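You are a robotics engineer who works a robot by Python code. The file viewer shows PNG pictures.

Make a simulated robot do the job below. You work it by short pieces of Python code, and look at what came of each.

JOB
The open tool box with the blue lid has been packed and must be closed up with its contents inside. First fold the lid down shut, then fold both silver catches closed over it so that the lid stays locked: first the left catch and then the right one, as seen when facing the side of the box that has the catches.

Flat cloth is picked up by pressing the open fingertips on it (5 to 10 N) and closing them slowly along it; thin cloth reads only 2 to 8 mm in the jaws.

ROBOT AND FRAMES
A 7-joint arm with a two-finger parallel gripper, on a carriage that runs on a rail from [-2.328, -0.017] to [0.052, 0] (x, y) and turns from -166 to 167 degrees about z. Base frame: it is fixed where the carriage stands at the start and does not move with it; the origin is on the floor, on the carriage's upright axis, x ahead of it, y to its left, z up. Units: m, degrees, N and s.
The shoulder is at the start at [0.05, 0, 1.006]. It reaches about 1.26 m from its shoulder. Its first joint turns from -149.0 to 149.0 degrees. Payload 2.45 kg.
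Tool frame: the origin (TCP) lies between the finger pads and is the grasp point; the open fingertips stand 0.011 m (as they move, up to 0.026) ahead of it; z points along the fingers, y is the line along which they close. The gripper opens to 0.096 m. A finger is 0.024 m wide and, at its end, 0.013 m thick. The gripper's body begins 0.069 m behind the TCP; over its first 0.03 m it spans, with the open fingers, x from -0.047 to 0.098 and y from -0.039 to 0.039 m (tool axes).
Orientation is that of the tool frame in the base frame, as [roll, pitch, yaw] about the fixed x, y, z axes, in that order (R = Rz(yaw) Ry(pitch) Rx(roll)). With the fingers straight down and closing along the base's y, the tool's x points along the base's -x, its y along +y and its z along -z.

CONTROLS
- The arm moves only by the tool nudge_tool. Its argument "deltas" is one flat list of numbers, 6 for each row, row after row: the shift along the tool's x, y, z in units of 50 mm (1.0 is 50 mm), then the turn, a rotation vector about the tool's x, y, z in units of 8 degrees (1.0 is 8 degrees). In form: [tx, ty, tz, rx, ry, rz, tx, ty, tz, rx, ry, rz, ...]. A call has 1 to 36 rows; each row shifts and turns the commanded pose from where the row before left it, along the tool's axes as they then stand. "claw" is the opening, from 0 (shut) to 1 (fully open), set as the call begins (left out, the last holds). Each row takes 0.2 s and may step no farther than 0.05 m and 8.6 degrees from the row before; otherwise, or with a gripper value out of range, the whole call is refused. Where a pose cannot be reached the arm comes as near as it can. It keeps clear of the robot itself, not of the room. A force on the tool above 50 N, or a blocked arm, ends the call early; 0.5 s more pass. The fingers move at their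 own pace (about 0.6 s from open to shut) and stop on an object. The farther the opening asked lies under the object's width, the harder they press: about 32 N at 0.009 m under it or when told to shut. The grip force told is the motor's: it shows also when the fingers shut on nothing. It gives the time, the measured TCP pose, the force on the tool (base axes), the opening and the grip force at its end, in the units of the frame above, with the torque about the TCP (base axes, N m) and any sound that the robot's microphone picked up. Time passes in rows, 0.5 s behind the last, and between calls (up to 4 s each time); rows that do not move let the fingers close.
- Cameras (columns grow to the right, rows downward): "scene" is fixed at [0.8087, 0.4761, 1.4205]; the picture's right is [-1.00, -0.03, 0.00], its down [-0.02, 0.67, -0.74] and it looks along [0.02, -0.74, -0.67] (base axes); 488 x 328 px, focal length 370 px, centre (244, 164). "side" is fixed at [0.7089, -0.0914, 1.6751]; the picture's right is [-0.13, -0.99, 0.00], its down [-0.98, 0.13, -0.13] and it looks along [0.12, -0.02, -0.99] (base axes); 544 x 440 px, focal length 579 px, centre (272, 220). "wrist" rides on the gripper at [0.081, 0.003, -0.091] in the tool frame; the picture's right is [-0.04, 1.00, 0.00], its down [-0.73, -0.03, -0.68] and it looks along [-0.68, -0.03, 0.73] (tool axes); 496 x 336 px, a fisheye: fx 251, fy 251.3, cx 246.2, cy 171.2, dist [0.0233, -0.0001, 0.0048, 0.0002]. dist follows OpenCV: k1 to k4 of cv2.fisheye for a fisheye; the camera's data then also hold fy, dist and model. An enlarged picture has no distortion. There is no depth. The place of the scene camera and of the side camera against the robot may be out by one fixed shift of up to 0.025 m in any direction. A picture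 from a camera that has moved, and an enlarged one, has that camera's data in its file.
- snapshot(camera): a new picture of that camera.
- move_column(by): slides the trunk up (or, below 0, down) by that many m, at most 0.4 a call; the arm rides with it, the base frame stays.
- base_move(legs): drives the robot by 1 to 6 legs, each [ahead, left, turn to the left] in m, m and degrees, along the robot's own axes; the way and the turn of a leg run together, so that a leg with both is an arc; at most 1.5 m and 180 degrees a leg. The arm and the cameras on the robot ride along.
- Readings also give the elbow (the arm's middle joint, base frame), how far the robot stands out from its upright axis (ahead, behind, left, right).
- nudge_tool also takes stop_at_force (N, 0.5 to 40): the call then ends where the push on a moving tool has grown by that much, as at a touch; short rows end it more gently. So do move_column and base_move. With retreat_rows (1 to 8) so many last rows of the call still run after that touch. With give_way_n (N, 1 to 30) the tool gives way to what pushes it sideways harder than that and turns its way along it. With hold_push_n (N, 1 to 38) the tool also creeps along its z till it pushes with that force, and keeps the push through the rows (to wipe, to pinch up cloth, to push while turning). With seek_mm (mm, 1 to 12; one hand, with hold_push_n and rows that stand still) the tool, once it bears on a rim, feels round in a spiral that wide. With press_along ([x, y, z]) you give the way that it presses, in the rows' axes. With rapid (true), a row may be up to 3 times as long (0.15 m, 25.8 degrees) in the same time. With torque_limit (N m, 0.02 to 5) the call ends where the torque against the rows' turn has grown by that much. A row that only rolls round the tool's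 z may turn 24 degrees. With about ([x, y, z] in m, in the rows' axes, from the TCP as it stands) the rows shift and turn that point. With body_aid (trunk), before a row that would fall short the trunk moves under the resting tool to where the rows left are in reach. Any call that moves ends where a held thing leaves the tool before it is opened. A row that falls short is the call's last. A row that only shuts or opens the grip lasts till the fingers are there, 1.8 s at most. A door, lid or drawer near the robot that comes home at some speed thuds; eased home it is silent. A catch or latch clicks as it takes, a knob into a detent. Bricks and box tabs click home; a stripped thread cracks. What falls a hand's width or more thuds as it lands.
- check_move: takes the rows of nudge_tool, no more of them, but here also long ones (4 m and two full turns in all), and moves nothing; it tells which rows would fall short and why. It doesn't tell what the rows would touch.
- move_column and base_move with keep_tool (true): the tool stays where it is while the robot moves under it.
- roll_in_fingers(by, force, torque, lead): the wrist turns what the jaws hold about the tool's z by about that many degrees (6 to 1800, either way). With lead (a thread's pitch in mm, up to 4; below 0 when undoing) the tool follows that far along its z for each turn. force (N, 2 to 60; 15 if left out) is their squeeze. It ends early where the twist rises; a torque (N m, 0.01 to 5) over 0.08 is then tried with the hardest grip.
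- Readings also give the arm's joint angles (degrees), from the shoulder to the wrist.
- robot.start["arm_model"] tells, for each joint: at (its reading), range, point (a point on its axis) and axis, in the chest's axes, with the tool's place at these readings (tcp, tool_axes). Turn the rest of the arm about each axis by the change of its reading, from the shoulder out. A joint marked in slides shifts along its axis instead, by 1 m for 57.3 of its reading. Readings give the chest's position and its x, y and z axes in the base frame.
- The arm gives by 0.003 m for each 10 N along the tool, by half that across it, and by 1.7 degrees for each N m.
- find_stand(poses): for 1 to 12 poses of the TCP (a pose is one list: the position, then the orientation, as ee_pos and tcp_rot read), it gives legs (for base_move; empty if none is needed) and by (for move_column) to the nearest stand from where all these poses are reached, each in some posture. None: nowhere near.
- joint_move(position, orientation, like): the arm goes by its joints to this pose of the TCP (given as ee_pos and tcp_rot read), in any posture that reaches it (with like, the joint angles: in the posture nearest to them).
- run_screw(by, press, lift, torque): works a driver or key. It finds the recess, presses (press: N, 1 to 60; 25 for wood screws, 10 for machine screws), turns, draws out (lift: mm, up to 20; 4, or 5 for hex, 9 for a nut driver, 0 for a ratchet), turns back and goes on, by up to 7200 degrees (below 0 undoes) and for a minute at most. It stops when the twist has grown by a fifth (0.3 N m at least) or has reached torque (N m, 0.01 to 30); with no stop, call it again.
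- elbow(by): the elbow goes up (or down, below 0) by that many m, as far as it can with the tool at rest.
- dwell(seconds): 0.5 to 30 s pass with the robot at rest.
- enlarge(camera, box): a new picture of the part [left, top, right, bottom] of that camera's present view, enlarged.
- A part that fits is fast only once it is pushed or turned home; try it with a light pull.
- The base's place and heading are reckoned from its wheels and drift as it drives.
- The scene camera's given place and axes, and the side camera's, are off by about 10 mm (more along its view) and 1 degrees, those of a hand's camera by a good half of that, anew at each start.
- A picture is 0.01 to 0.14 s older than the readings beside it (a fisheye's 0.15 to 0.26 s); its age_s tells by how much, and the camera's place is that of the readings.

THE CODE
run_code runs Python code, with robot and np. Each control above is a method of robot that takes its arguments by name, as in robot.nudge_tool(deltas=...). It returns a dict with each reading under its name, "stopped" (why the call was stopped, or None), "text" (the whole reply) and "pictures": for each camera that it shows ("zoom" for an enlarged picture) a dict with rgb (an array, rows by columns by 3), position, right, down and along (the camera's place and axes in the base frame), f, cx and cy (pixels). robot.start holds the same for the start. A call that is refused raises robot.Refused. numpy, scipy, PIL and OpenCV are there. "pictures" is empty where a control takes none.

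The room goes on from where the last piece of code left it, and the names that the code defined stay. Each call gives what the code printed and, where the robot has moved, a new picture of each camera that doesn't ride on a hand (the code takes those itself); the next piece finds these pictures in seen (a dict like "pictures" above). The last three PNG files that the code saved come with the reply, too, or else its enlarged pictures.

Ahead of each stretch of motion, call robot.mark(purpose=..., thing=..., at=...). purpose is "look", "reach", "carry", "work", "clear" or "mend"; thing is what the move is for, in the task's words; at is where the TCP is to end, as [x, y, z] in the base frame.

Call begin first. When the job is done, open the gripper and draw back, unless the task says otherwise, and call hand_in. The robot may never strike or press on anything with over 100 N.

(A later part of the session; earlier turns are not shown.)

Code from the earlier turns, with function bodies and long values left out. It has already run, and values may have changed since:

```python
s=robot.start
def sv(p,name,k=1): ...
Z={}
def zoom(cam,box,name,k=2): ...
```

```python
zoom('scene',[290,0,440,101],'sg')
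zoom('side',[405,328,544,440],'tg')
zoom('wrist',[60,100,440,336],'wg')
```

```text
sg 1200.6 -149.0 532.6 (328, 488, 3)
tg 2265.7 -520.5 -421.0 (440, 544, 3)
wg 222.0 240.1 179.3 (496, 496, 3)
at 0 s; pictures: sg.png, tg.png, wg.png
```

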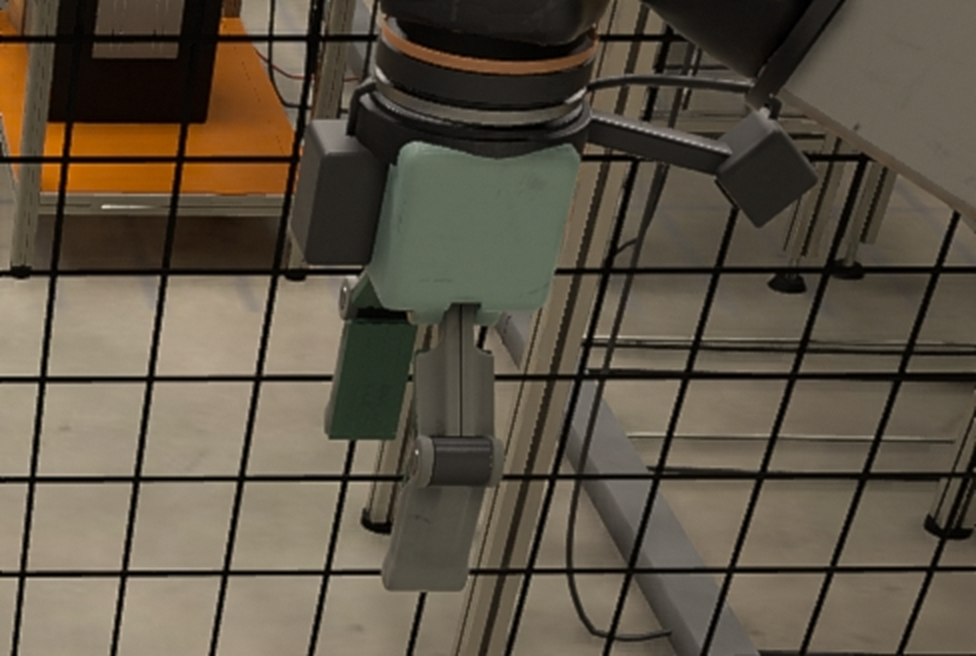

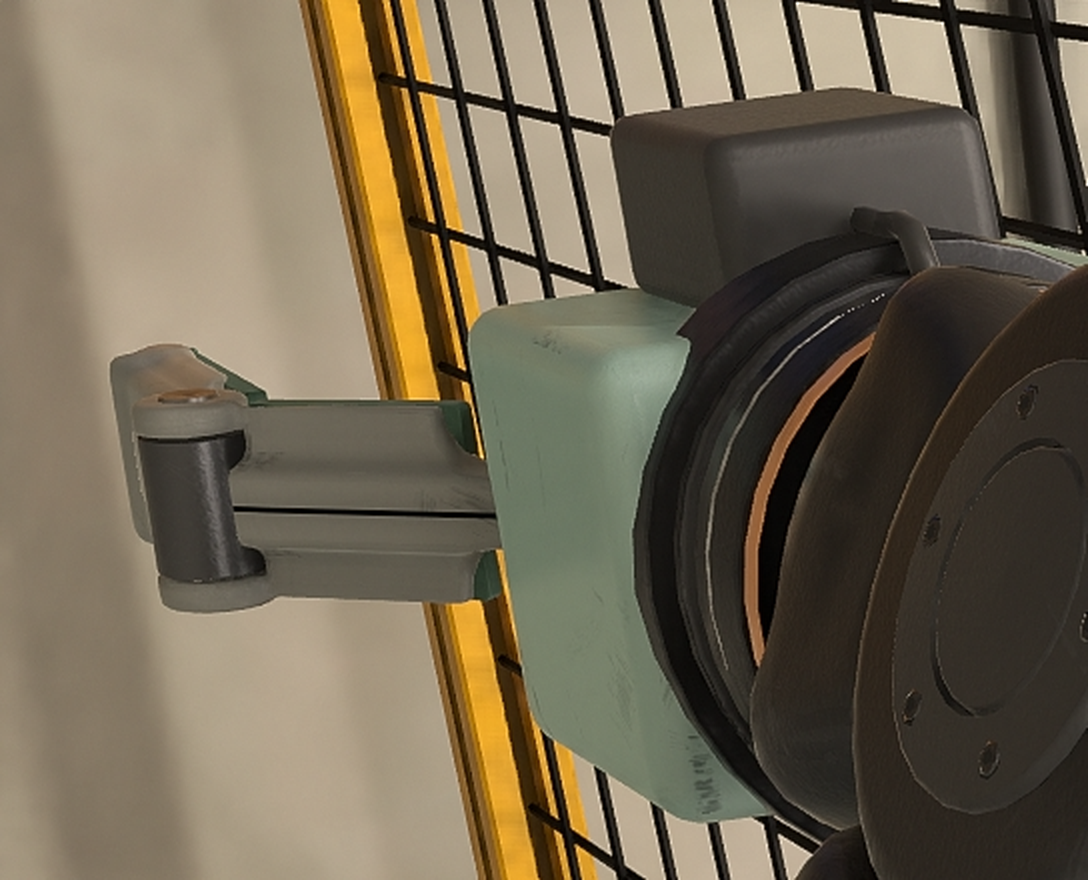

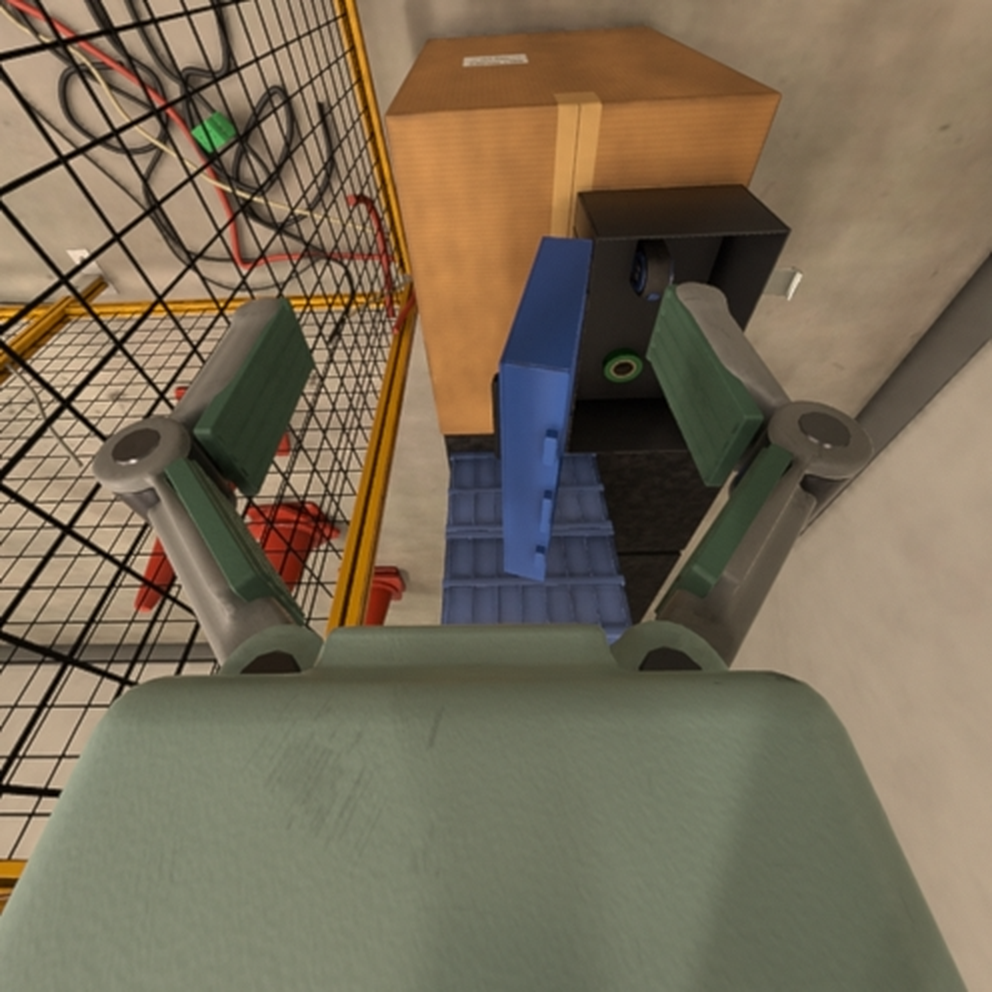

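```python
from scipy.spatial.transform import Rotation as Rot
from scipy.optimize import least_squares
np.set_printoptions(precision=4,suppress=True,linewidth=160)
def Rof(r): return Rot.from_euler('xyz',r,degrees=True).as_matrix()
P0=np.array(s['ee_pos']);R0=Rof(s['tcp_rot'])
CAM={n:('scene' if n[0]=='s' else 'side' if n[0]=='t' else 'wrist') for n in Z}
TOOL={n:R0 for n in Z}
def proj(p,X,d=np.zeros(6),k=2):
    Rc=np.array([p['right'],p['down'],p['along']]).T
    pos=p['position']+Rc@d[:3]
    Rc=Rc@Rot.from_rotvec(d[3:]).as_matrix()
    c=(np.asarray(X)-pos)@Rc
    return k*np.stack([p['f']*c[...,0]/c[...,2]+p['cx'],p['f']*c[...,1]/c[...,2]+p['cy']],-1)
obs={'A':[('s2',689,427),('t2',103,411),('w1',721,446),('w2',440,247)],
'B':[('s4',222,412),('t3',125,412)],
'C':[('s1',663,607),('t1',298,774),('t2',907,300),('w1',256,467)],
'D':[('s3',319,595),('t3',891,309),('w3',550,422)],
'E':[('s1',685,121),('t1',648,679),('w1',196,779),('w3',567,123)],
'F':[('s1',679,61),('t1',895,651),('w1',29,762),('w3',308,92)],
'G':[('s3',241,108),('w3',472,890)],
'H':[('s3',288,50),('w3',329,855)],
'I':[('s1',663,589),('t1',315,769),('w1',250,470)],
'J':[('s3',320,578),('t3',907,298)],
'K':[('s2',668,602),('w1',607,338),('t2',157,421)],
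'K2':[('s4',307,587)],
'L':[('t1',258,795),('w1',216,356)],
'M':[('w1',133,461)],
'c1':[('s2',940,636),('t2',163,775),('w1',697,123)],
'c2':[('s4',36,612),('t3',125,270)],
'c3':[('s2',872,131),('t2',952,665),('w1',218,149)],
'c4':[('s4',226,115),('t3',860,172)],
'c5':[('t4',776,76),('w3',94,351)],
'c6':[('s1',824,421),('wg',387,115)],
'f1':[('sg',329,438),('wg',314,362)],'f2':[('sg',394,439),('wg',283,298)],
'f3':[('w1',379,747),('tg',195,348)],'f4':[('w1',430,577)],
'p1':[('sg',415,460),('tg',187,397)],'p2':[('sg',344,297)],'p3':[('wg',138,446)],'p4':[('wg',825,427)]}
def model(v):
    x,y,z,yaw,Lx,W,Hh,ang,T,hy,hz=v[:11]
    Rb=Rot.from_euler('z',yaw).as_matrix(); o=np.array([x,y,z])  # origin: rim back-near corner
    f=lambda *a:o+Rb@np.array(a,float)
    def lid(a,b,c):
        q=np.array([b-hy,c-hz]);ca,sa=np.cos(ang),np.sin(ang)
        return f(a,hy+ca*q[0]-sa*q[1],hz+sa*q[0]+ca*q[1])
    m={'A':f(0,W,0),'B':f(Lx,W,0),'C':f(0,0,0),'D':f(Lx,0,0),'K':f(0,W,-Hh),'K2':f(Lx,W,-Hh),'L':f(0,0,-Hh),
       'E':lid(0,W,0),'F':lid(0,W,T),'G':lid(Lx,W,0),'H':lid(Lx,W,T),'I':lid(0,0,0),'J':lid(Lx,0,0),'M':lid(0,0,T)}
    for i in range(6): m['c%d'%(i+1)]=np.array([v[11+2*i],v[12+2*i],z-Hh-0.001])
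    px,py,pz,fw=v[23:27]
    t=lambda *a:P0+R0@np.array(a,float)
    m.update(f1=t(-fw,-.048,.011),f2=t(fw,-.048,.011),f3=t(-fw,.048,.011),f4=t(fw,.048,.011),p1=t(-px,py,pz),p2=t(-px,-py,pz),p3=t(px,-py,pz),p4=t(px,py,pz))
    return m
def cams(v): return {'scene':v[27:33],'side':v[33:39],'wrist':v[39:45]}
def res(v):
    m=model(v);c=cams(v);r=[]
    for k,l in obs.items():
        for n,a,b in l:
            sig=2.0 if k[0] not in 'cfp' else (4 if k[0]!='f' else 6)
            r+=list((proj(Z[n],m[k],c[CAM[n]])-[a,b])/sig)
    for n in c:
        r+=list(c[n][:3]/(0.02 if n!='wrist' else .006))+list(c[n][3:]/np.radians(1 if n!='wrist' else .6))
    return np.array(r)
v0=np.r_[0.75,-0.18,0.8,0,0.35,0.18,0.12,1.8,0.05,0,0, [0.66,0,1.15,0,.66,-.2,1.15,-.2,1.15,-.4,.66,-.4],0.014,0.06,-0.04,.011,np.zeros(18)]
sol=least_squares(res,v0,loss='soft_l1',x_scale=0.01)
v=sol.x;print(v[:11],np.degrees(v[[3,7]]),v[11:27]);print(cams(v));print(np.sqrt(np.mean(sol.fun**2)))
cov=np.linalg.inv(sol.jac.T@sol.jac);print(np.sqrt(np.diag(cov))[:11])
m=model(v);DC=cams(v)
for k,l in obs.items(): print(k,m[k],[(n,np.round(proj(Z[n],m[k],DC[CAM[n]])-[a,b],0).tolist()) for n,a,b in l])
def tri(l):
    r=least_squares(lambda X:np.concatenate([(proj(Z[n],X,DC[CAM[n]])-[a,b])/Z[n]['f']*1000 for n,a,b in l]),[0.9,0,0.8]);return r.x,np.round(r.fun,1)
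print('R pin far',tri([('sR',318,253),('tR',676,231)]))
print('R pin near',tri([('sR',600,257),('tR',716,571)]))
print('L pin far',tri([('sL',305,265),('tL',611,233)]))
print('L pin near',tri([('sL',587,268),('tL',651,553)]))
print('R hook far',tri([('sR',322,503),('tR',310,291),('w2',424,671)]))
print('R hook near',tri([('sR',580,507),('tR',344,594),('w2',502,520)]))
print('L hook far',tri([('sL',236,510),('tL',250,276)]))
print('L hook near',tri([('sL',494,513),('tL',283,560)]))
print('R plate near tip',tri([('sR',582,566),('tR',327,606),('w2',495,488)]))
print('R tab near',tri([('sR',550,626),('w2',458,471)]))
print('keeper R near top',tri([('s1',499,82),('t1',661,335),('w3',498,366)]))
print('keeper R far top',tri([('s1',391,81),('t1',632,151),('w3',489,465)]))
print('mid lip far',tri([('s1',41,78),('t4',527,573),('w3',470,711)]))
print('mid lip near',tri([('s1',233,79),('w3',483,589)]))
```

```text
[ 0.7456 -0.1887  0.6656  0.0066  0.4009  0.207   0.123   1.8235  0.0547 -0.0042  0.001 ] [  0.3772 104.478 ] [ 0.6447  0.0278  1.244   0.0316  0.6463 -0.1978  1.2458 -0.1934  1.2468 -0.4173  0.6476 -0.4202  0.0134  0.0608 -0.0356  0.0122]
{'scene': array([-0.001 , -0.01  ,  0.0274,  0.0153,  0.012 ,  0.0035]), 'side': array([ 0.0097,  0.0063,  0.005 ,  0.0046, -0.0072, -0.0006]), 'wrist': array([ 0.001 , -0.0009,  0.01  , -0.0026, -0.005 , -0.0031])}
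0.6453574093256096
[0.0023 0.002  0.0051 0.006  0.0052 0.0027 0.0019 0.0041 0.0008 0.0003 0.0004]
A [0.7442 0.0184 0.6656] [('s2', [0.0, 1.0]), ('t2', [0.0, -1.0]), ('w1', [1.0, -1.0]), ('w2', [-0.0, 0.0])]
B [1.1451 0.021  0.6656] [('s4', [0.0, -1.0]), ('t3', [1.0, -1.0])]
C [ 0.7456 -0.1887  0.6656] [('s1', [-1.0, 1.0]), ('t1', [-1.0, -1.0]), ('t2', [-0.0, -1.0]), ('w1', [1.0, -3.0])]
D [ 1.1464 -0.186   0.6656] [('s3', [1.0, -0.0]), ('t3', [-1.0, 0.0]), ('w3', [0.0, 2.0])]
E [ 0.7459 -0.2448  0.8714] [('s1', [1.0, -2.0]), ('t1', [4.0, 1.0]), ('w1', [1.0, 6.0]), ('w3', [1.0, 3.0])]
F [ 0.7463 -0.2977  0.8577] [('s1', [-2.0, 2.0]), ('t1', [-2.0, -0.0]), ('w1', [-1.0, -2.0]), ('w3', [0.0, -4.0])]
G [ 1.1468 -0.2422  0.8714] [('s3', [-2.0, -2.0]), ('w3', [0.0, 0.0])]
H [ 1.1471 -0.2951  0.8577] [('s3', [-0.0, 1.0]), ('w3', [-0.0, -1.0])]
I [ 0.7456 -0.193   0.6709] [('s1', [-1.0, 2.0]), ('t1', [1.0, 0.0]), ('w1', [-1.0, 0.0])]
J [ 1.1465 -0.1904  0.6709] [('s3', [0.0, 0.0]), ('t3', [-1.0, 0.0])]
K [0.7442 0.0184 0.5426] [('s2', [1.0, 0.0]), ('w1', [-1.0, -0.0]), ('t2', [-1.0, 0.0])]
K2 [1.1451 0.021  0.5426] [('s4', [1.0, -0.0])]
L [ 0.7456 -0.1887  0.5426] [('t1', [4.0, 1.0]), ('w1', [-1.0, -1.0])]
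M [ 0.7459 -0.246   0.6572] [('w1', [-4.0, -1.0])]
c1 [0.6447 0.0278 0.5416] [('s2', [-1.0, -2.0]), ('t2', [0.0, 1.0]), ('w1', [4.0, 2.0])]
c2 [1.244  0.0316 0.5416] [('s4', [-1.0, -2.0]), ('t3', [-1.0, 1.0])]
c3 [ 0.6463 -0.1978  0.5416] [('s2', [-0.0, 0.0]), ('t2', [0.0, 1.0]), ('w1', [0.0, 1.0])]
c4 [ 1.2458 -0.1934  0.5416] [('s4', [-0.0, -1.0]), ('t3', [-0.0, 0.0])]
c5 [ 1.2468 -0.4173  0.5416] [('t4', [1.0, 0.0]), ('w3', [1.0, 2.0])]
c6 [ 0.6476 -0.4202  0.5416] [('s1', [-0.0, 1.0]), ('wg', [-2.0, 0.0])]
f1 [ 0.5979 -0.353   1.0142] [('sg', [1.0, -1.0]), ('wg', [4.0, 3.0])]
f2 [ 0.5735 -0.353   1.0142] [('sg', [4.0, -1.0]), ('wg', [8.0, -1.0])]
f3 [ 0.5979 -0.257   1.0142] [('w1', [-1.0, 0.0]), ('tg', [-3.0, 0.0])]
f4 [ 0.5735 -0.257   1.0142] [('w1', [-3.0, 2.0])]
p1 [ 0.5991 -0.2442  1.0608] [('sg', [-0.0, -0.0]), ('tg', [1.0, 1.0])]
p2 [ 0.5991 -0.3658  1.0608] [('sg', [-1.0, 1.0])]
p3 [ 0.5723 -0.3658  1.0608] [('wg', [-1.0, -3.0])]
p4 [ 0.5723 -0.2442  1.0608] [('wg', [0.0, 2.0])]
R pin far (array([0.8535, 0.0251, 0.639 ]), array([-0.1, -0. , -0. ,  0.1]))
R pin near (array([0.811 , 0.0249, 0.6392]), array([-0.5, -0.1, -0. ,  0.6]))
L pin far (array([1.0795, 0.0266, 0.6379]), array([ 0.3,  0.1, -0. , -0.4]))
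L pin near (array([1.0369, 0.0261, 0.6381]), array([-0.3, -0.1,  0. ,  0.5]))
R hook far (array([0.8503, 0.0688, 0.6481]), array([-0.1,  0.3,  0.2,  0.8, -0.1,  0.4]))
R hook near (array([0.8133, 0.0685, 0.6482]), array([-0.6, -0.1,  0.4,  0.2,  0.2, -0.2]))
L hook far (array([1.0758, 0.0705, 0.6488]), array([ 0.1,  0. , -0. , -0.2]))
L hook near (array([1.0386, 0.0702, 0.649 ]), array([-0.1, -0. ,  0. ,  0.2]))
R plate near tip (array([0.8128, 0.0723, 0.6376]), array([-0.4,  0.5,  0.9,  1.1,  0.1,  0.5]))
R tab near (array([0.8174, 0.0741, 0.6233]), array([-0.4, -0.2,  0.1, -0.3]))
keeper R near top (array([ 0.8149, -0.2555,  0.8798]), array([-1. , -1.8, -0.9,  0.3, -0. , -0.6]))
keeper R far top (array([ 0.854 , -0.2551,  0.8803]), array([ 0.1, -2.8, -1.6, -1.2,  0. , -1.2]))
mid lip far (array([ 0.9818, -0.2527,  0.8812]), array([ 0.2, -3.2, -0.8, -1.5,  0.7, -1.8]))
mid lip near (array([ 0.912 , -0.2531,  0.881 ]), array([-0.9, -1.6,  0.4, -0.8]))
at 0 s; pictures: none, as the robot has not moved
```

```python
def ray_plane(n,a,b,ax,val):
    p=Z[n];d=DC[CAM[n]];Rc=np.array([p['right'],p['down'],p['along']]).T;pos=p['position']+Rc@d[:3];Rc=Rc@Rot.from_rotvec(d[3:]).as_matrix()
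    r=Rc@[(a/2-p['cx'])/p['f'],(b/2-p['cy'])/p['f'],1];return pos+r*(val-pos[ax])/r[ax]
print('fence foot',ray_plane('tg',400,380,2,0.1),ray_plane('wg',370,120,2,0.1))
def Rx(a): return Rot.from_euler('x',a,degrees=True).as_matrix()
def Rz(a): return Rot.from_euler('z',a,degrees=True).as_matrix()
def rows(poses,P,R):
    out=[]
    for p,r in poses:
        out+=list(R.T@(p-P)/0.05)+list(np.degrees(Rot.from_matrix(R.T@r).as_rotvec())/8);P,R=p,r
    return [float(x) for x in out]
def ease(n,ramp=0.3):
    t=(np.arange(n)+.5)/n;w=np.minimum(1,np.minimum(t,1-t)/ramp);w=np.sin(w*np.pi/2);return np.cumsum(w)/w.sum()
def line(P,R,p,r,n):
    rv=Rot.from_matrix(R.T@r).as_rotvec()
    return [(P+(p-P)*t,R@Rot.from_rotvec(rv*t).as_matrix()) for t in ease(n)]
yaw=np.degrees(v[3]);Rb=Rz(yaw);org=v[:3].copy()
Hm=org+Rb@[v[4]/2,v[9],v[10]]
def lidpose(a,rad,c,H=None):
    H=Hm if H is None else H
    return H+Rb@Rx(a)@[0,rad,c], Rb@Rx(a-90)@R0
a0=np.degrees(v[7]);Rface=v[5]-v[9]
pre=lidpose(a0,Rface+0.0115+0.02+0.026,0.0062);print(Hm,pre,Rface)
ps=[pre]+[lidpose(a,Rface+0.027,0.0062) for a in np.linspace(a0,0,10)]
Rc_=Rz(20)@Rx(-90+12)@R0
for tip in ([0.946,0.07,0.67],[1.0,0.07,0.6],[1.058,0.06,0.595],[1.058,0.06,0.63],[1.058,0.03,0.665],[1.04,0.08,0.66],[0.832,0.06,0.595],[0.832,0.03,0.665]):
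    ps.append((np.array(tip)-0.026*Rc_[:,2],Rc_))
print(robot.check_move(deltas=rows(ps,P0,R0))['text'])
for p,r in ps:
    wv=p-0.2166*r[:,2]-[0.05,0,1.006];print(p,round(np.linalg.norm(wv),3),round(np.degrees(np.arccos(wv@r[:,2]/np.linalg.norm(wv))),1))
```

```text
fence foot [ 0.4331 -0.5431  0.1   ] [ 0.7633 -0.5469  0.1   ]
[ 0.946  -0.1916  0.6666] (array([ 0.9465, -0.2648,  0.9252]), array([[-1.    , -0.0064, -0.0016],
       [-0.0066,  0.9682,  0.25  ],
       [-0.    ,  0.25  , -0.9682]])) 0.21127384082954528
every row is in reach
[ 0.9465 -0.2648  0.9252] 0.961 102.4
[ 0.9465 -0.2572  0.8957] 0.955 100.6
[ 0.9461 -0.2097  0.9042] 0.93 97.8
[ 0.9458 -0.1615  0.903 ] 0.912 95.6
[ 0.9455 -0.1146  0.8921] 0.9 94.3
[ 0.9452 -0.0707  0.872 ] 0.897 94.0
[ 0.945  -0.0319  0.8435] 0.902 94.6
[0.9448 0.0005 0.8077] 0.914 96.2
[0.9446 0.0249 0.7662] 0.934 98.6
[0.9445 0.0406 0.7206] 0.959 101.6
[0.9445 0.0467 0.6728] 0.989 105.1
[0.9373 0.0939 0.6754] 0.912 86.1
[0.9913 0.0939 0.6054] 0.983 84.4
[1.0493 0.0839 0.6004] 1.034 83.1
[1.0493 0.0839 0.6354] 1.022 83.4
[1.0493 0.0539 0.6704] 1.004 82.1
[1.0313 0.1039 0.6654] 1.003 85.0
[0.8233 0.0839 0.6004] 0.837 86.6
[0.8233 0.0539 0.6704] 0.8 85.5
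at 0 s; pictures: scene, side
```

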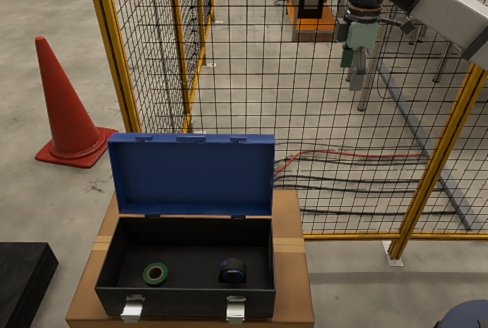

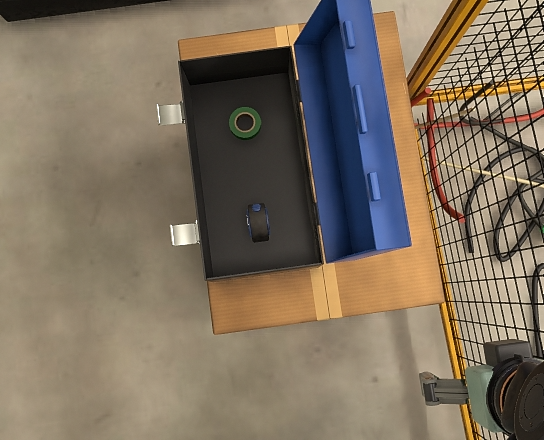

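```python
CP,CR=P0.copy(),R0.copy()
def go(poses,**kw):
    global CP,CR,last
    last=robot.nudge_tool(deltas=rows(poses,CP,CR),**kw)
    print(last['text'])
    if last['stopped']:
        CP,CR=np.array(last['ee_pos']),Rof(last['tcp_rot'])
    else:
        CP,CR=poses[-1]
    print('err',np.array(last['ee_pos'])-poses[-1][0],np.degrees(Rot.from_matrix(Rof(last['tcp_rot'])@poses[-1][1].T).as_rotvec()))
    return last
g=lidpose(a0,Rface+0.027,0.0062)
robot.mark(purpose='reach',thing='blue lid',at=g[0].tolist())
go(line(CP,CR,*pre,13),claw=0.27)
zoom('wrist',[176,90,336,250],'w4')
zoom('scene',[140,90,240,157],'s5')
zoom('side',[310,50,446,160],'t5')
```

```text
time_s: 3.0
ee_pos: [0.9447, -0.2632, 0.925]
tcp_rot: [165.8, -0.2, -179.5]
wrist_force: [0.0, -0.3, 0.4]
moment: [-0.02, 0.0, -0.03]
opening: 0.0258
gripper_force: 0.0
joint angles: [19.5, 97.7, 14.3, 14.3, 13.6, -102.5, -17.6]
elbow: [0.8509, -0.2855, 1.1219]
joints allow a turn about the tool's z of: [190.0, -150.0]
trunk travel left (down, up): [-0.511, 0.199]
robot x, y, heading: [-0.0012, -0.0009, -0.2]
stands out: [0.993, 2.539, 0.297, 0.371]
chest position: [0.0001, 0.0003, 1.0063]
chest axes: [[1.0, 0.0, 0.0], [0.0, 1.0, 0.0], [0.0, 0.0, 1.0]]
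err [-0.0018  0.0016 -0.0002] [-0.2795  0.1979  0.1233]
w4 723.2 215.4 251.8 (496, 496, 3)
s5 1804.1 507.5 361.6 (328, 488, 3)
t5 2315.7 -152.0 680.0 (440, 544, 3)
at 3 s; pictures: scene, side, w4.png, s5.png, t5.png
```

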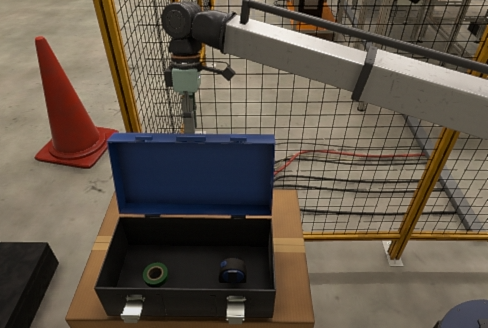

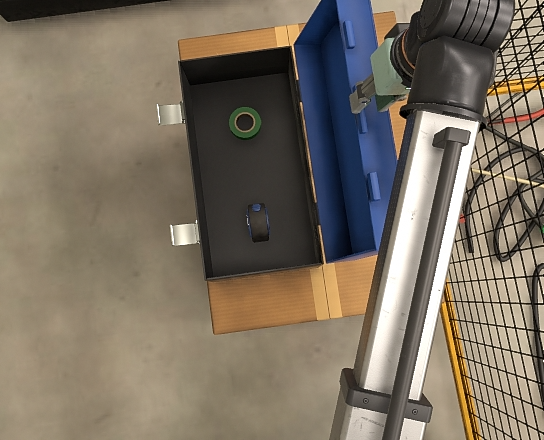

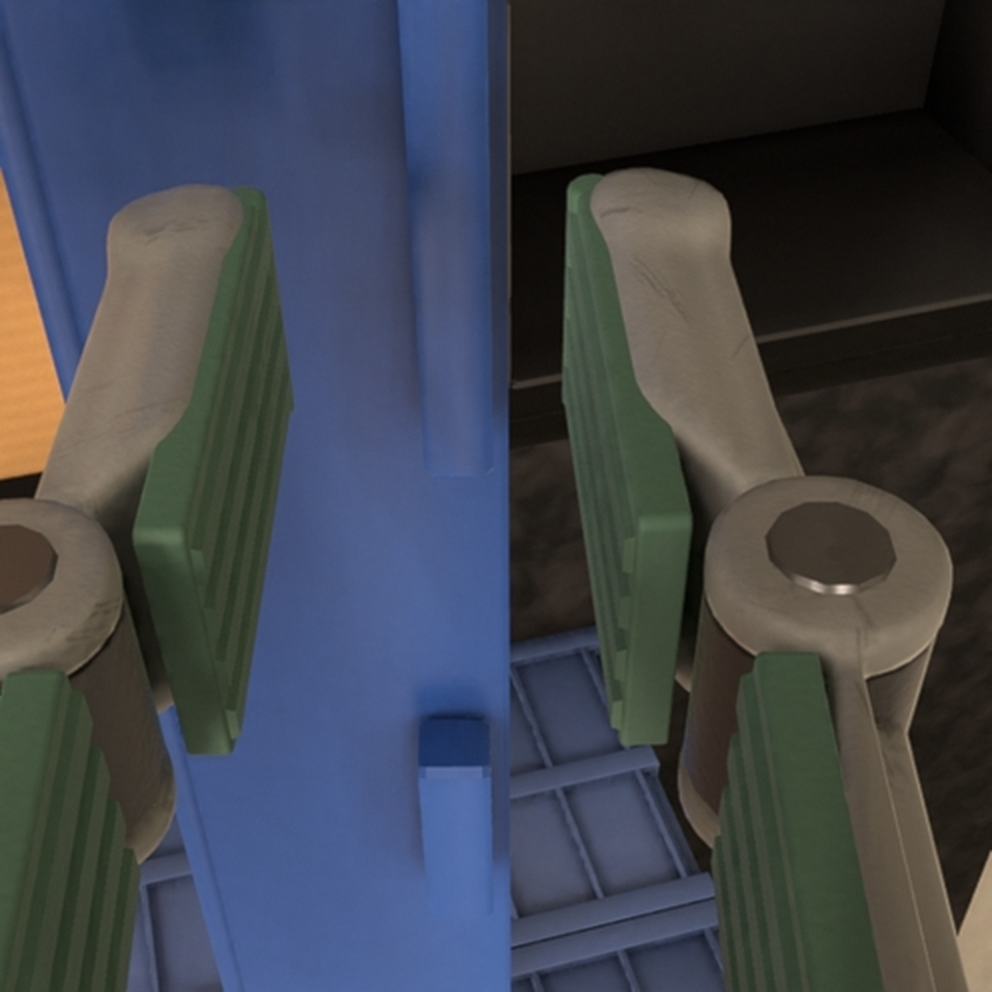

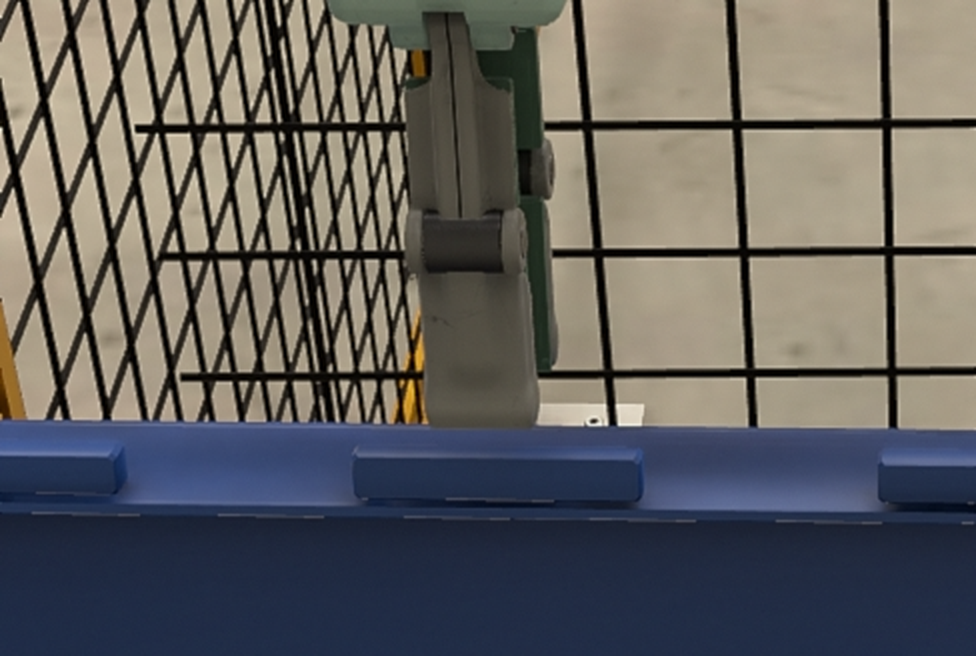

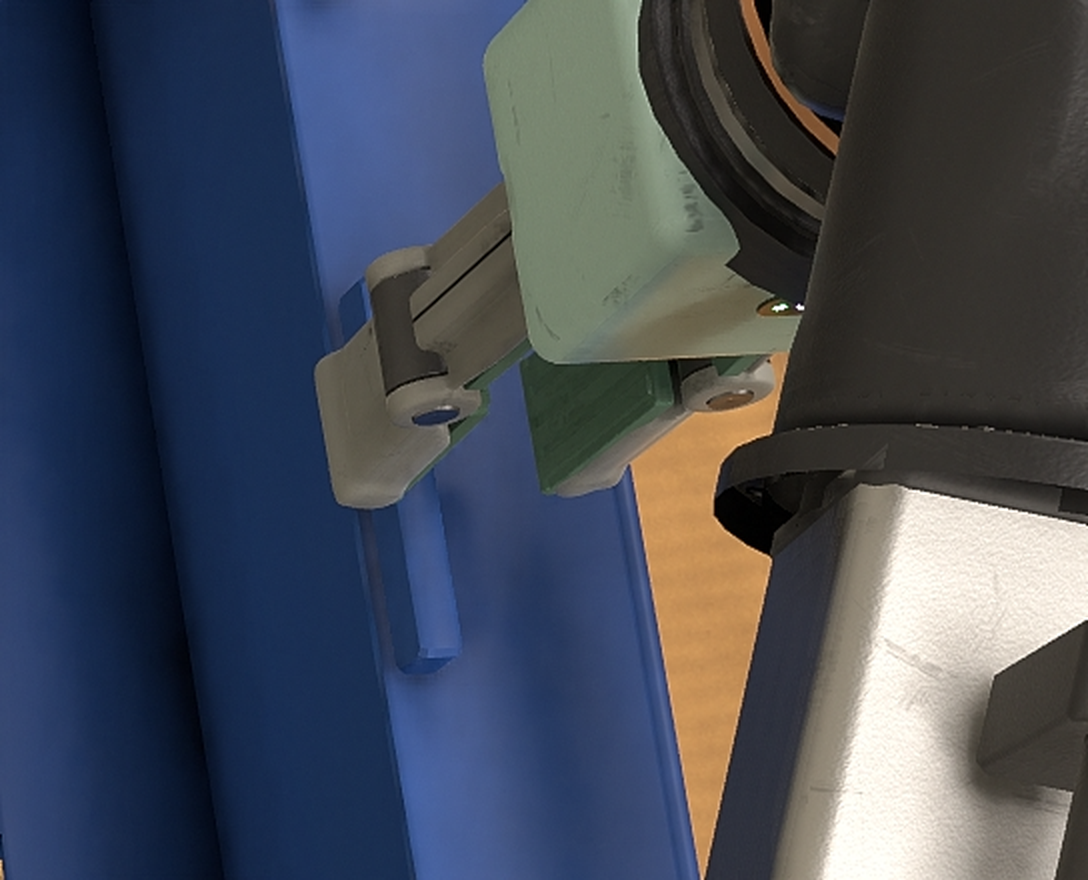

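```python
P1=np.array(last['ee_pos']);R1=Rof(last['tcp_rot'])
zoom('wrist',[150,170,310,330],'w5')
zoom('wrist',[170,0,330,140],'w6')
zoom('wrist',[300,20,480,200],'w7')
for n in ('w5','w7'):
    print(n,{k:np.round(proj(Z[n],m[k],DC['wrist'])) for k in 'GHBD'})
```

```text
w5 644.7 301.3 3.1 (496, 496, 3)
w6 638.0 235.0 553.6 (496, 496, 3)
w7 374.6 -82.0 404.5 (496, 496, 3)
w5 {'G': array([666., 484.]), 'H': array([425., 486.]), 'B': array([1196., -199.]), 'D': array([ 659., -100.])}
w7 {'G': array([-127., 1087.]), 'H': array([-267., 1088.]), 'B': array([181., 690.]), 'D': array([-131.,  747.])}
at 3 s; pictures: w5.png, w6.png, w7.png
```

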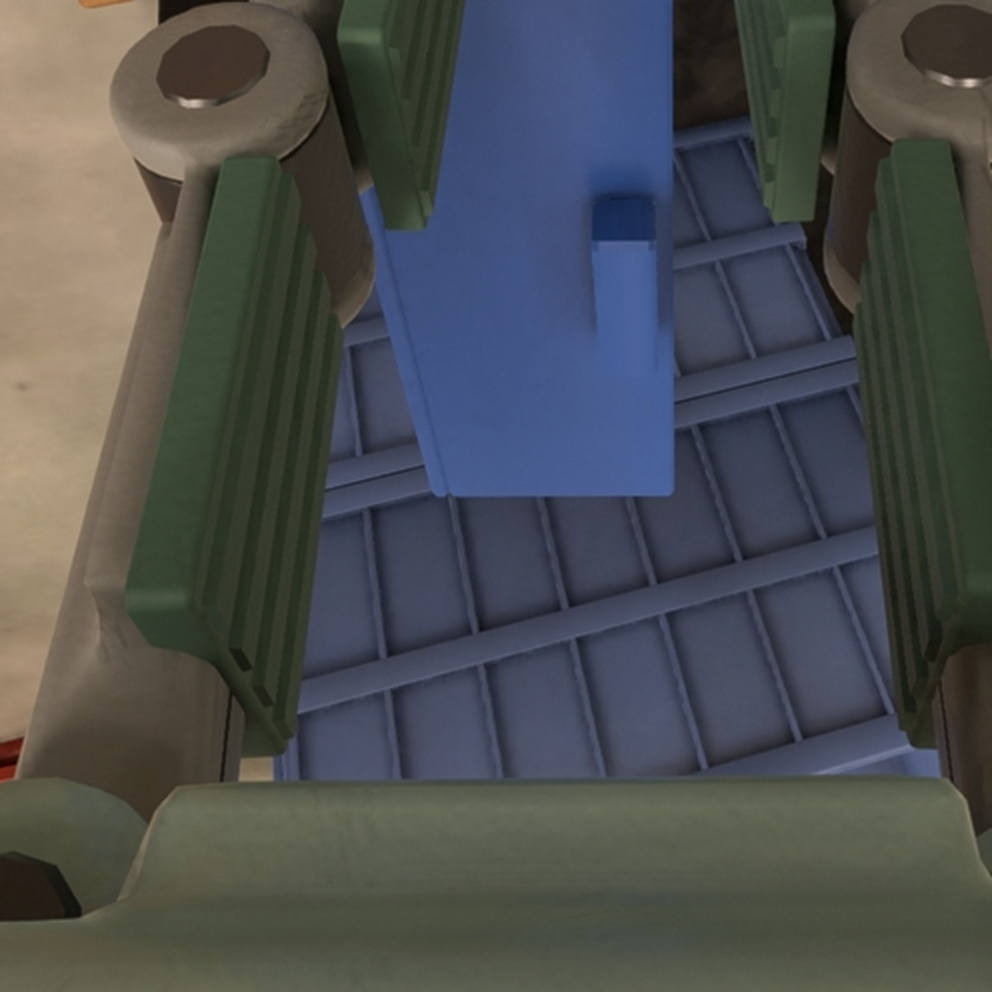

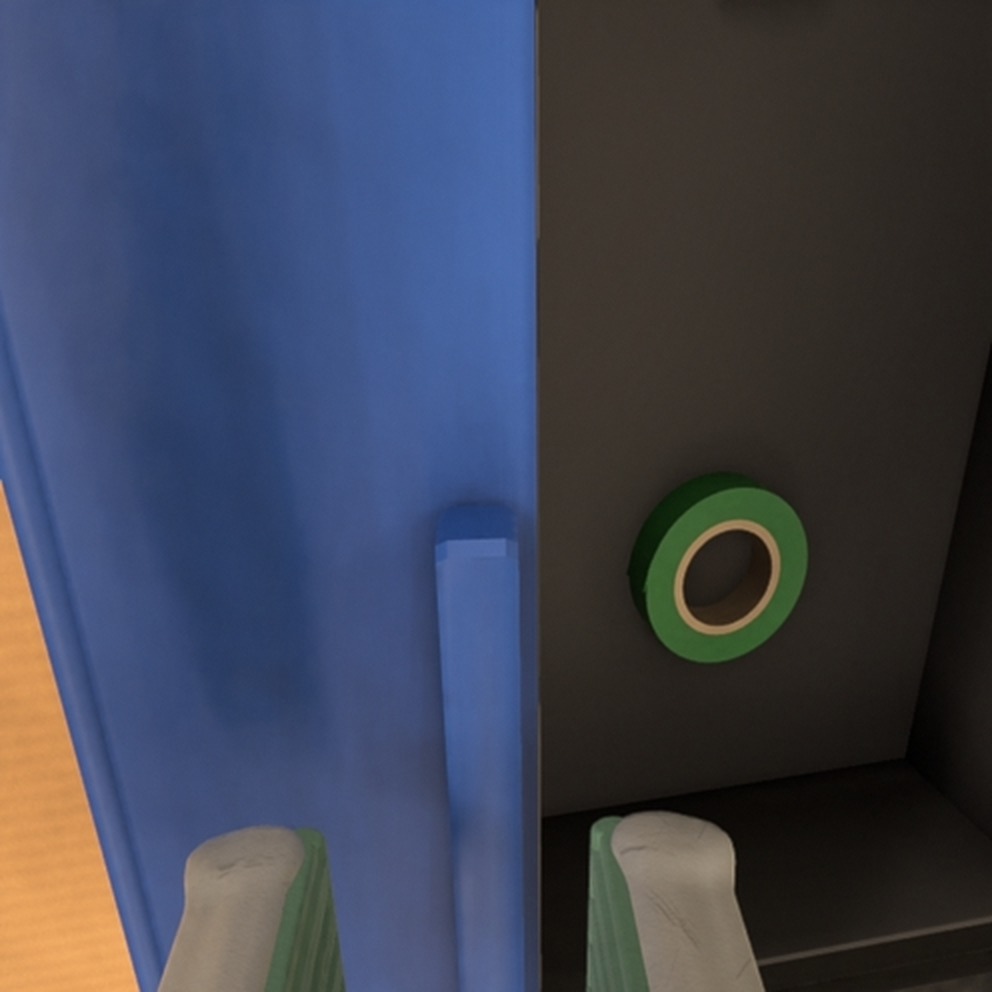

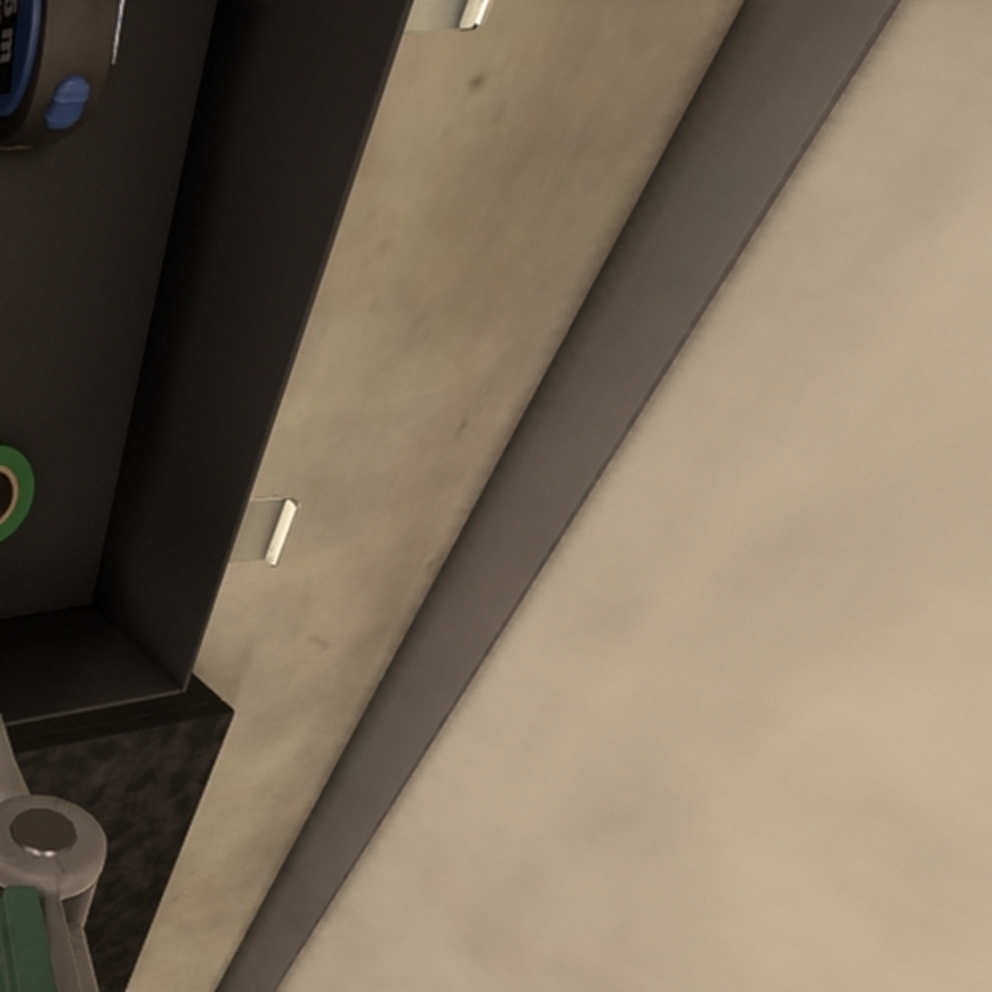

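```python
class CM(dict):
    def __missing__(s,n): return 'scene' if n[0]=='s' else 'side' if n[0]=='t' else 'wrist'
CAM=CM()
obs['G'].append(('w5',675,496));obs['H'].append(('w5',431,496));obs['B'].append(('w7',187,692))
obs.update({'p5':[('w4',831,545),('t5',436,414),('s5',522,241),('w7',43,830)],'p6':[('w5',213,64),('t5',729,399),('s5',547,171)],
'f5':[('w4',262,189),('t5',541,493),('s5',549,371)],'f6':[('w4',293,406)],'f7':[('w4',568,179)],'f8':[('w4',563,397)],
'cl1':[('w6',476,550),('t5',438,652),('s5',639,451),('w3',483,589)],'cl2':[('w4',461,476),('t4',527,573),('s5',355,448),('w3',470,711)]})
model0=model
def model(v):
    m=model0(v);px,py,pz,fw=v[23:27];dz,lr,lc,ll=v[45:49]
    t=lambda *a:P1+R1@np.array(a,float);h=0.0129;q=py-.048+h
    m.update(p5=t(px,q,pz+dz),p6=t(px,-q,pz+dz),f5=t(fw,-h,.011+dz),f6=t(-fw,-h,.011+dz),f7=t(fw,h,.011+dz),f8=t(-fw,h,.011+dz))
    for k,sg in (('cl1',-1),('cl2',1)):
        m[k]=v[:3]+Rz(np.degrees(v[3]))@(np.array([v[4]/2+sg*ll,v[9],v[10]])+Rx(np.degrees(v[7]))@[0,v[5]-v[9]+lr,lc])
    return m
sol=least_squares(res,np.r_[v,0.014,0.011,0.007,0.035],loss='soft_l1',x_scale=0.01)
v=sol.x;print(v[:11],np.degrees(v[[3,7]]),v[23:27],v[45:]);print(cams(v));print(np.sqrt(np.mean(sol.fun**2)))
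print(np.sqrt(np.diag(np.linalg.inv(sol.jac.T@sol.jac)))[:11])
m=model(v);DC=cams(v)
for k,l in obs.items(): print(k,m[k],[(n,np.round(proj(Z[n],m[k],DC[CAM[n]])-[a,b],0).tolist()) for n,a,b in l])
print('lip in tool',R1.T@((m['cl1']+m['cl2'])/2-P1))
print('wall foot',ray_plane('w7',742,0,2,0),ray_plane('w7',440,570,2,0))
```

```text
[ 0.7451 -0.186   0.6689  0.0084  0.4006  0.2066  0.1225  1.8269  0.0547 -0.0041  0.0008] [  0.4794 104.6727] [ 0.0124  0.0611 -0.0345  0.0118] [0.0146 0.0136 0.0054 0.0341]
{'scene': array([ 0.0045, -0.0119,  0.0261,  0.0134,  0.0066,  0.0035]), 'side': array([ 0.0107,  0.0078,  0.0034,  0.0056, -0.0107, -0.0026]), 'wrist': array([ 0.0015, -0.0018,  0.0096, -0.0058, -0.0002, -0.0011])}
0.930862861633259
[0.0004 0.001  0.0015 0.0014 0.001  0.0006 0.0011 0.0036 0.0004 0.0003 0.0004]
A [0.7434 0.0206 0.6689] [('s2', [0.0, 1.0]), ('t2', [-0.0, -1.0]), ('w1', [1.0, -1.0]), ('w2', [0.0, -0.0])]
B [1.1439 0.0239 0.6689] [('s4', [-1.0, -0.0]), ('t3', [2.0, -1.0]), ('w7', [-4.0, -3.0])]
C [ 0.7451 -0.186   0.6689] [('s1', [-0.0, -0.0]), ('t1', [-1.0, -1.0]), ('t2', [-1.0, -1.0]), ('w1', [1.0, -2.0])]
D [ 1.1457 -0.1827  0.6689] [('s3', [1.0, -0.0]), ('t3', [-1.0, -1.0]), ('w3', [-0.0, 3.0])]
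E [ 0.7456 -0.2427  0.8738] [('s1', [0.0, -3.0]), ('t1', [3.0, 1.0]), ('w1', [1.0, 9.0]), ('w3', [2.0, 8.0])]
F [ 0.746  -0.2957  0.8599] [('s1', [-3.0, 1.0]), ('t1', [-2.0, -1.0]), ('w1', [-1.0, 1.0]), ('w3', [-0.0, 1.0])]
G [ 1.1461 -0.2394  0.8738] [('s3', [-3.0, -1.0]), ('w3', [0.0, 0.0]), ('w5', [-2.0, -8.0])]
H [ 1.1466 -0.2923  0.8599] [('s3', [-1.0, 1.0]), ('w3', [-1.0, -1.0]), ('w5', [0.0, -6.0])]
I [ 0.7451 -0.1904  0.6739] [('s1', [0.0, 1.0]), ('t1', [0.0, 1.0]), ('w1', [-1.0, 0.0])]
J [ 1.1457 -0.1871  0.6739] [('s3', [0.0, 0.0]), ('t3', [-0.0, 0.0])]
K [0.7434 0.0206 0.5464] [('s2', [2.0, 0.0]), ('w1', [-2.0, -1.0]), ('t2', [-0.0, 0.0])]
K2 [1.1439 0.0239 0.5464] [('s4', [2.0, -1.0])]
L [ 0.7451 -0.186   0.5464] [('t1', [5.0, 2.0]), ('w1', [-1.0, -1.0])]
M [ 0.7456 -0.2433  0.66  ] [('w1', [-4.0, -0.0])]
c1 [0.6444 0.03   0.5454] [('s2', [-0.0, -2.0]), ('t2', [1.0, 0.0]), ('w1', [4.0, 1.0])]
c2 [1.2427 0.0352 0.5454] [('s4', [-1.0, -1.0]), ('t3', [-0.0, 1.0])]
c3 [ 0.6465 -0.195   0.5454] [('s2', [1.0, -0.0]), ('t2', [-0.0, 0.0]), ('w1', [-0.0, 1.0])]
c4 [ 1.245  -0.1893  0.5454] [('s4', [1.0, -1.0]), ('t3', [-1.0, -0.0])]
c5 [ 1.2459 -0.4126  0.5454] [('t4', [1.0, 1.0]), ('w3', [1.0, 2.0])]
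c6 [ 0.649  -0.4158  0.5454] [('s1', [0.0, 1.0]), ('wg', [-1.0, 1.0])]
f1 [ 0.5975 -0.353   1.0142] [('sg', [-0.0, -0.0]), ('wg', [0.0, 4.0])]
f2 [ 0.5739 -0.353   1.0142] [('sg', [1.0, -0.0]), ('wg', [5.0, 3.0])]
f3 [ 0.5975 -0.257   1.0142] [('w1', [-12.0, 1.0]), ('tg', [2.0, -3.0])]
f4 [ 0.5739 -0.257   1.0142] [('w1', [-16.0, 9.0])]
p1 [ 0.5981 -0.2439  1.0597] [('sg', [-2.0, 4.0]), ('tg', [1.0, 1.0])]
p2 [ 0.5981 -0.3661  1.0597] [('sg', [-1.0, 3.0])]
p3 [ 0.5733 -0.3661  1.0597] [('wg', [0.0, -1.0])]
p4 [ 0.5733 -0.2439  1.0597] [('wg', [-12.0, 3.0])]
p5 [ 0.9322 -0.243   0.9507] [('w4', [2.0, 2.0]), ('t5', [-2.0, 3.0]), ('s5', [2.0, 0.0]), ('w7', [1.0, 1.0])]
p6 [ 0.9326 -0.2934  0.938 ] [('w5', [1.0, 0.0]), ('t5', [-2.0, 3.0]), ('s5', [6.0, -2.0])]
f5 [ 0.9328 -0.2695  0.897 ] [('w4', [4.0, -1.0]), ('t5', [-1.0, 5.0]), ('s5', [6.0, -6.0])]
f6 [ 0.9565 -0.2693  0.8969] [('w4', [1.0, -3.0])]
f7 [ 0.9326 -0.2445  0.9034] [('w4', [0.0, -1.0])]
f8 [ 0.9563 -0.2443  0.9033] [('w4', [-1.0, -2.0])]
cl1 [ 0.9118 -0.2508  0.8853] [('w6', [1.0, -9.0]), ('t5', [2.0, -4.0]), ('s5', [-3.0, 0.0]), ('w3', [1.0, 10.0])]
cl2 [ 0.9801 -0.2502  0.8853] [('w4', [-2.0, -4.0]), ('t4', [-0.0, -1.0]), ('s5', [0.0, 0.0]), ('w3', [2.0, 5.0])]
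lip in tool [-0.0015  0.0026  0.0416]
wall foot [0.8018 1.0896 0.    ] [1.5194 1.1034 0.    ]
at 3 s; pictures: none, as the robot has not moved
```

```python
tgt=CP+R1@[0,0.0022,0.0265]
go(line(CP,CR,tgt,CR,6),stop_at_force=4)
zoom('wrist',[176,90,336,250],'w8')
zoom('scene',[160,115,220,155],'s6')
zoom('side',[325,80,399,140],'t6')
```

```text
time_s: 4.7
ee_pos: [0.9438, -0.2555, 0.902]
tcp_rot: [165.8, -0.2, -179.6]
wrist_force: [-0.1, -0.3, 0.3]
moment: [0.03, -0.01, 0.0]
opening: 0.0258
gripper_force: 0.0
joint angles: [19.1, 96.3, 14.1, 14.1, 13.6, -101.0, -17.5]
elbow: [0.8534, -0.2755, 1.1031]
joints allow a turn about the tool's z of: [190.0, -150.0]
trunk travel left (down, up): [-0.511, 0.199]
robot x, y, heading: [-0.0012, -0.0009, -0.2]
stands out: [0.992, 2.539, 0.297, 0.363]
chest position: [0.0001, 0.0003, 1.0063]
chest axes: [[1.0, 0.0, 0.0], [0.0, 1.0, 0.0], [0.0, 0.0, 1.0]]
err [-0.0025  0.0007  0.0019] [-0.2793  0.1981  0.0233]
w8 723.2 215.4 251.8 (496, 496, 3)
s6 3006.8 683.2 399.9 (328, 488, 3)
t6 4245.5 -388.0 1026.7 (440, 544, 3)
at 5 s; pictures: scene, side, w8.png, s6.png, t6.png
```

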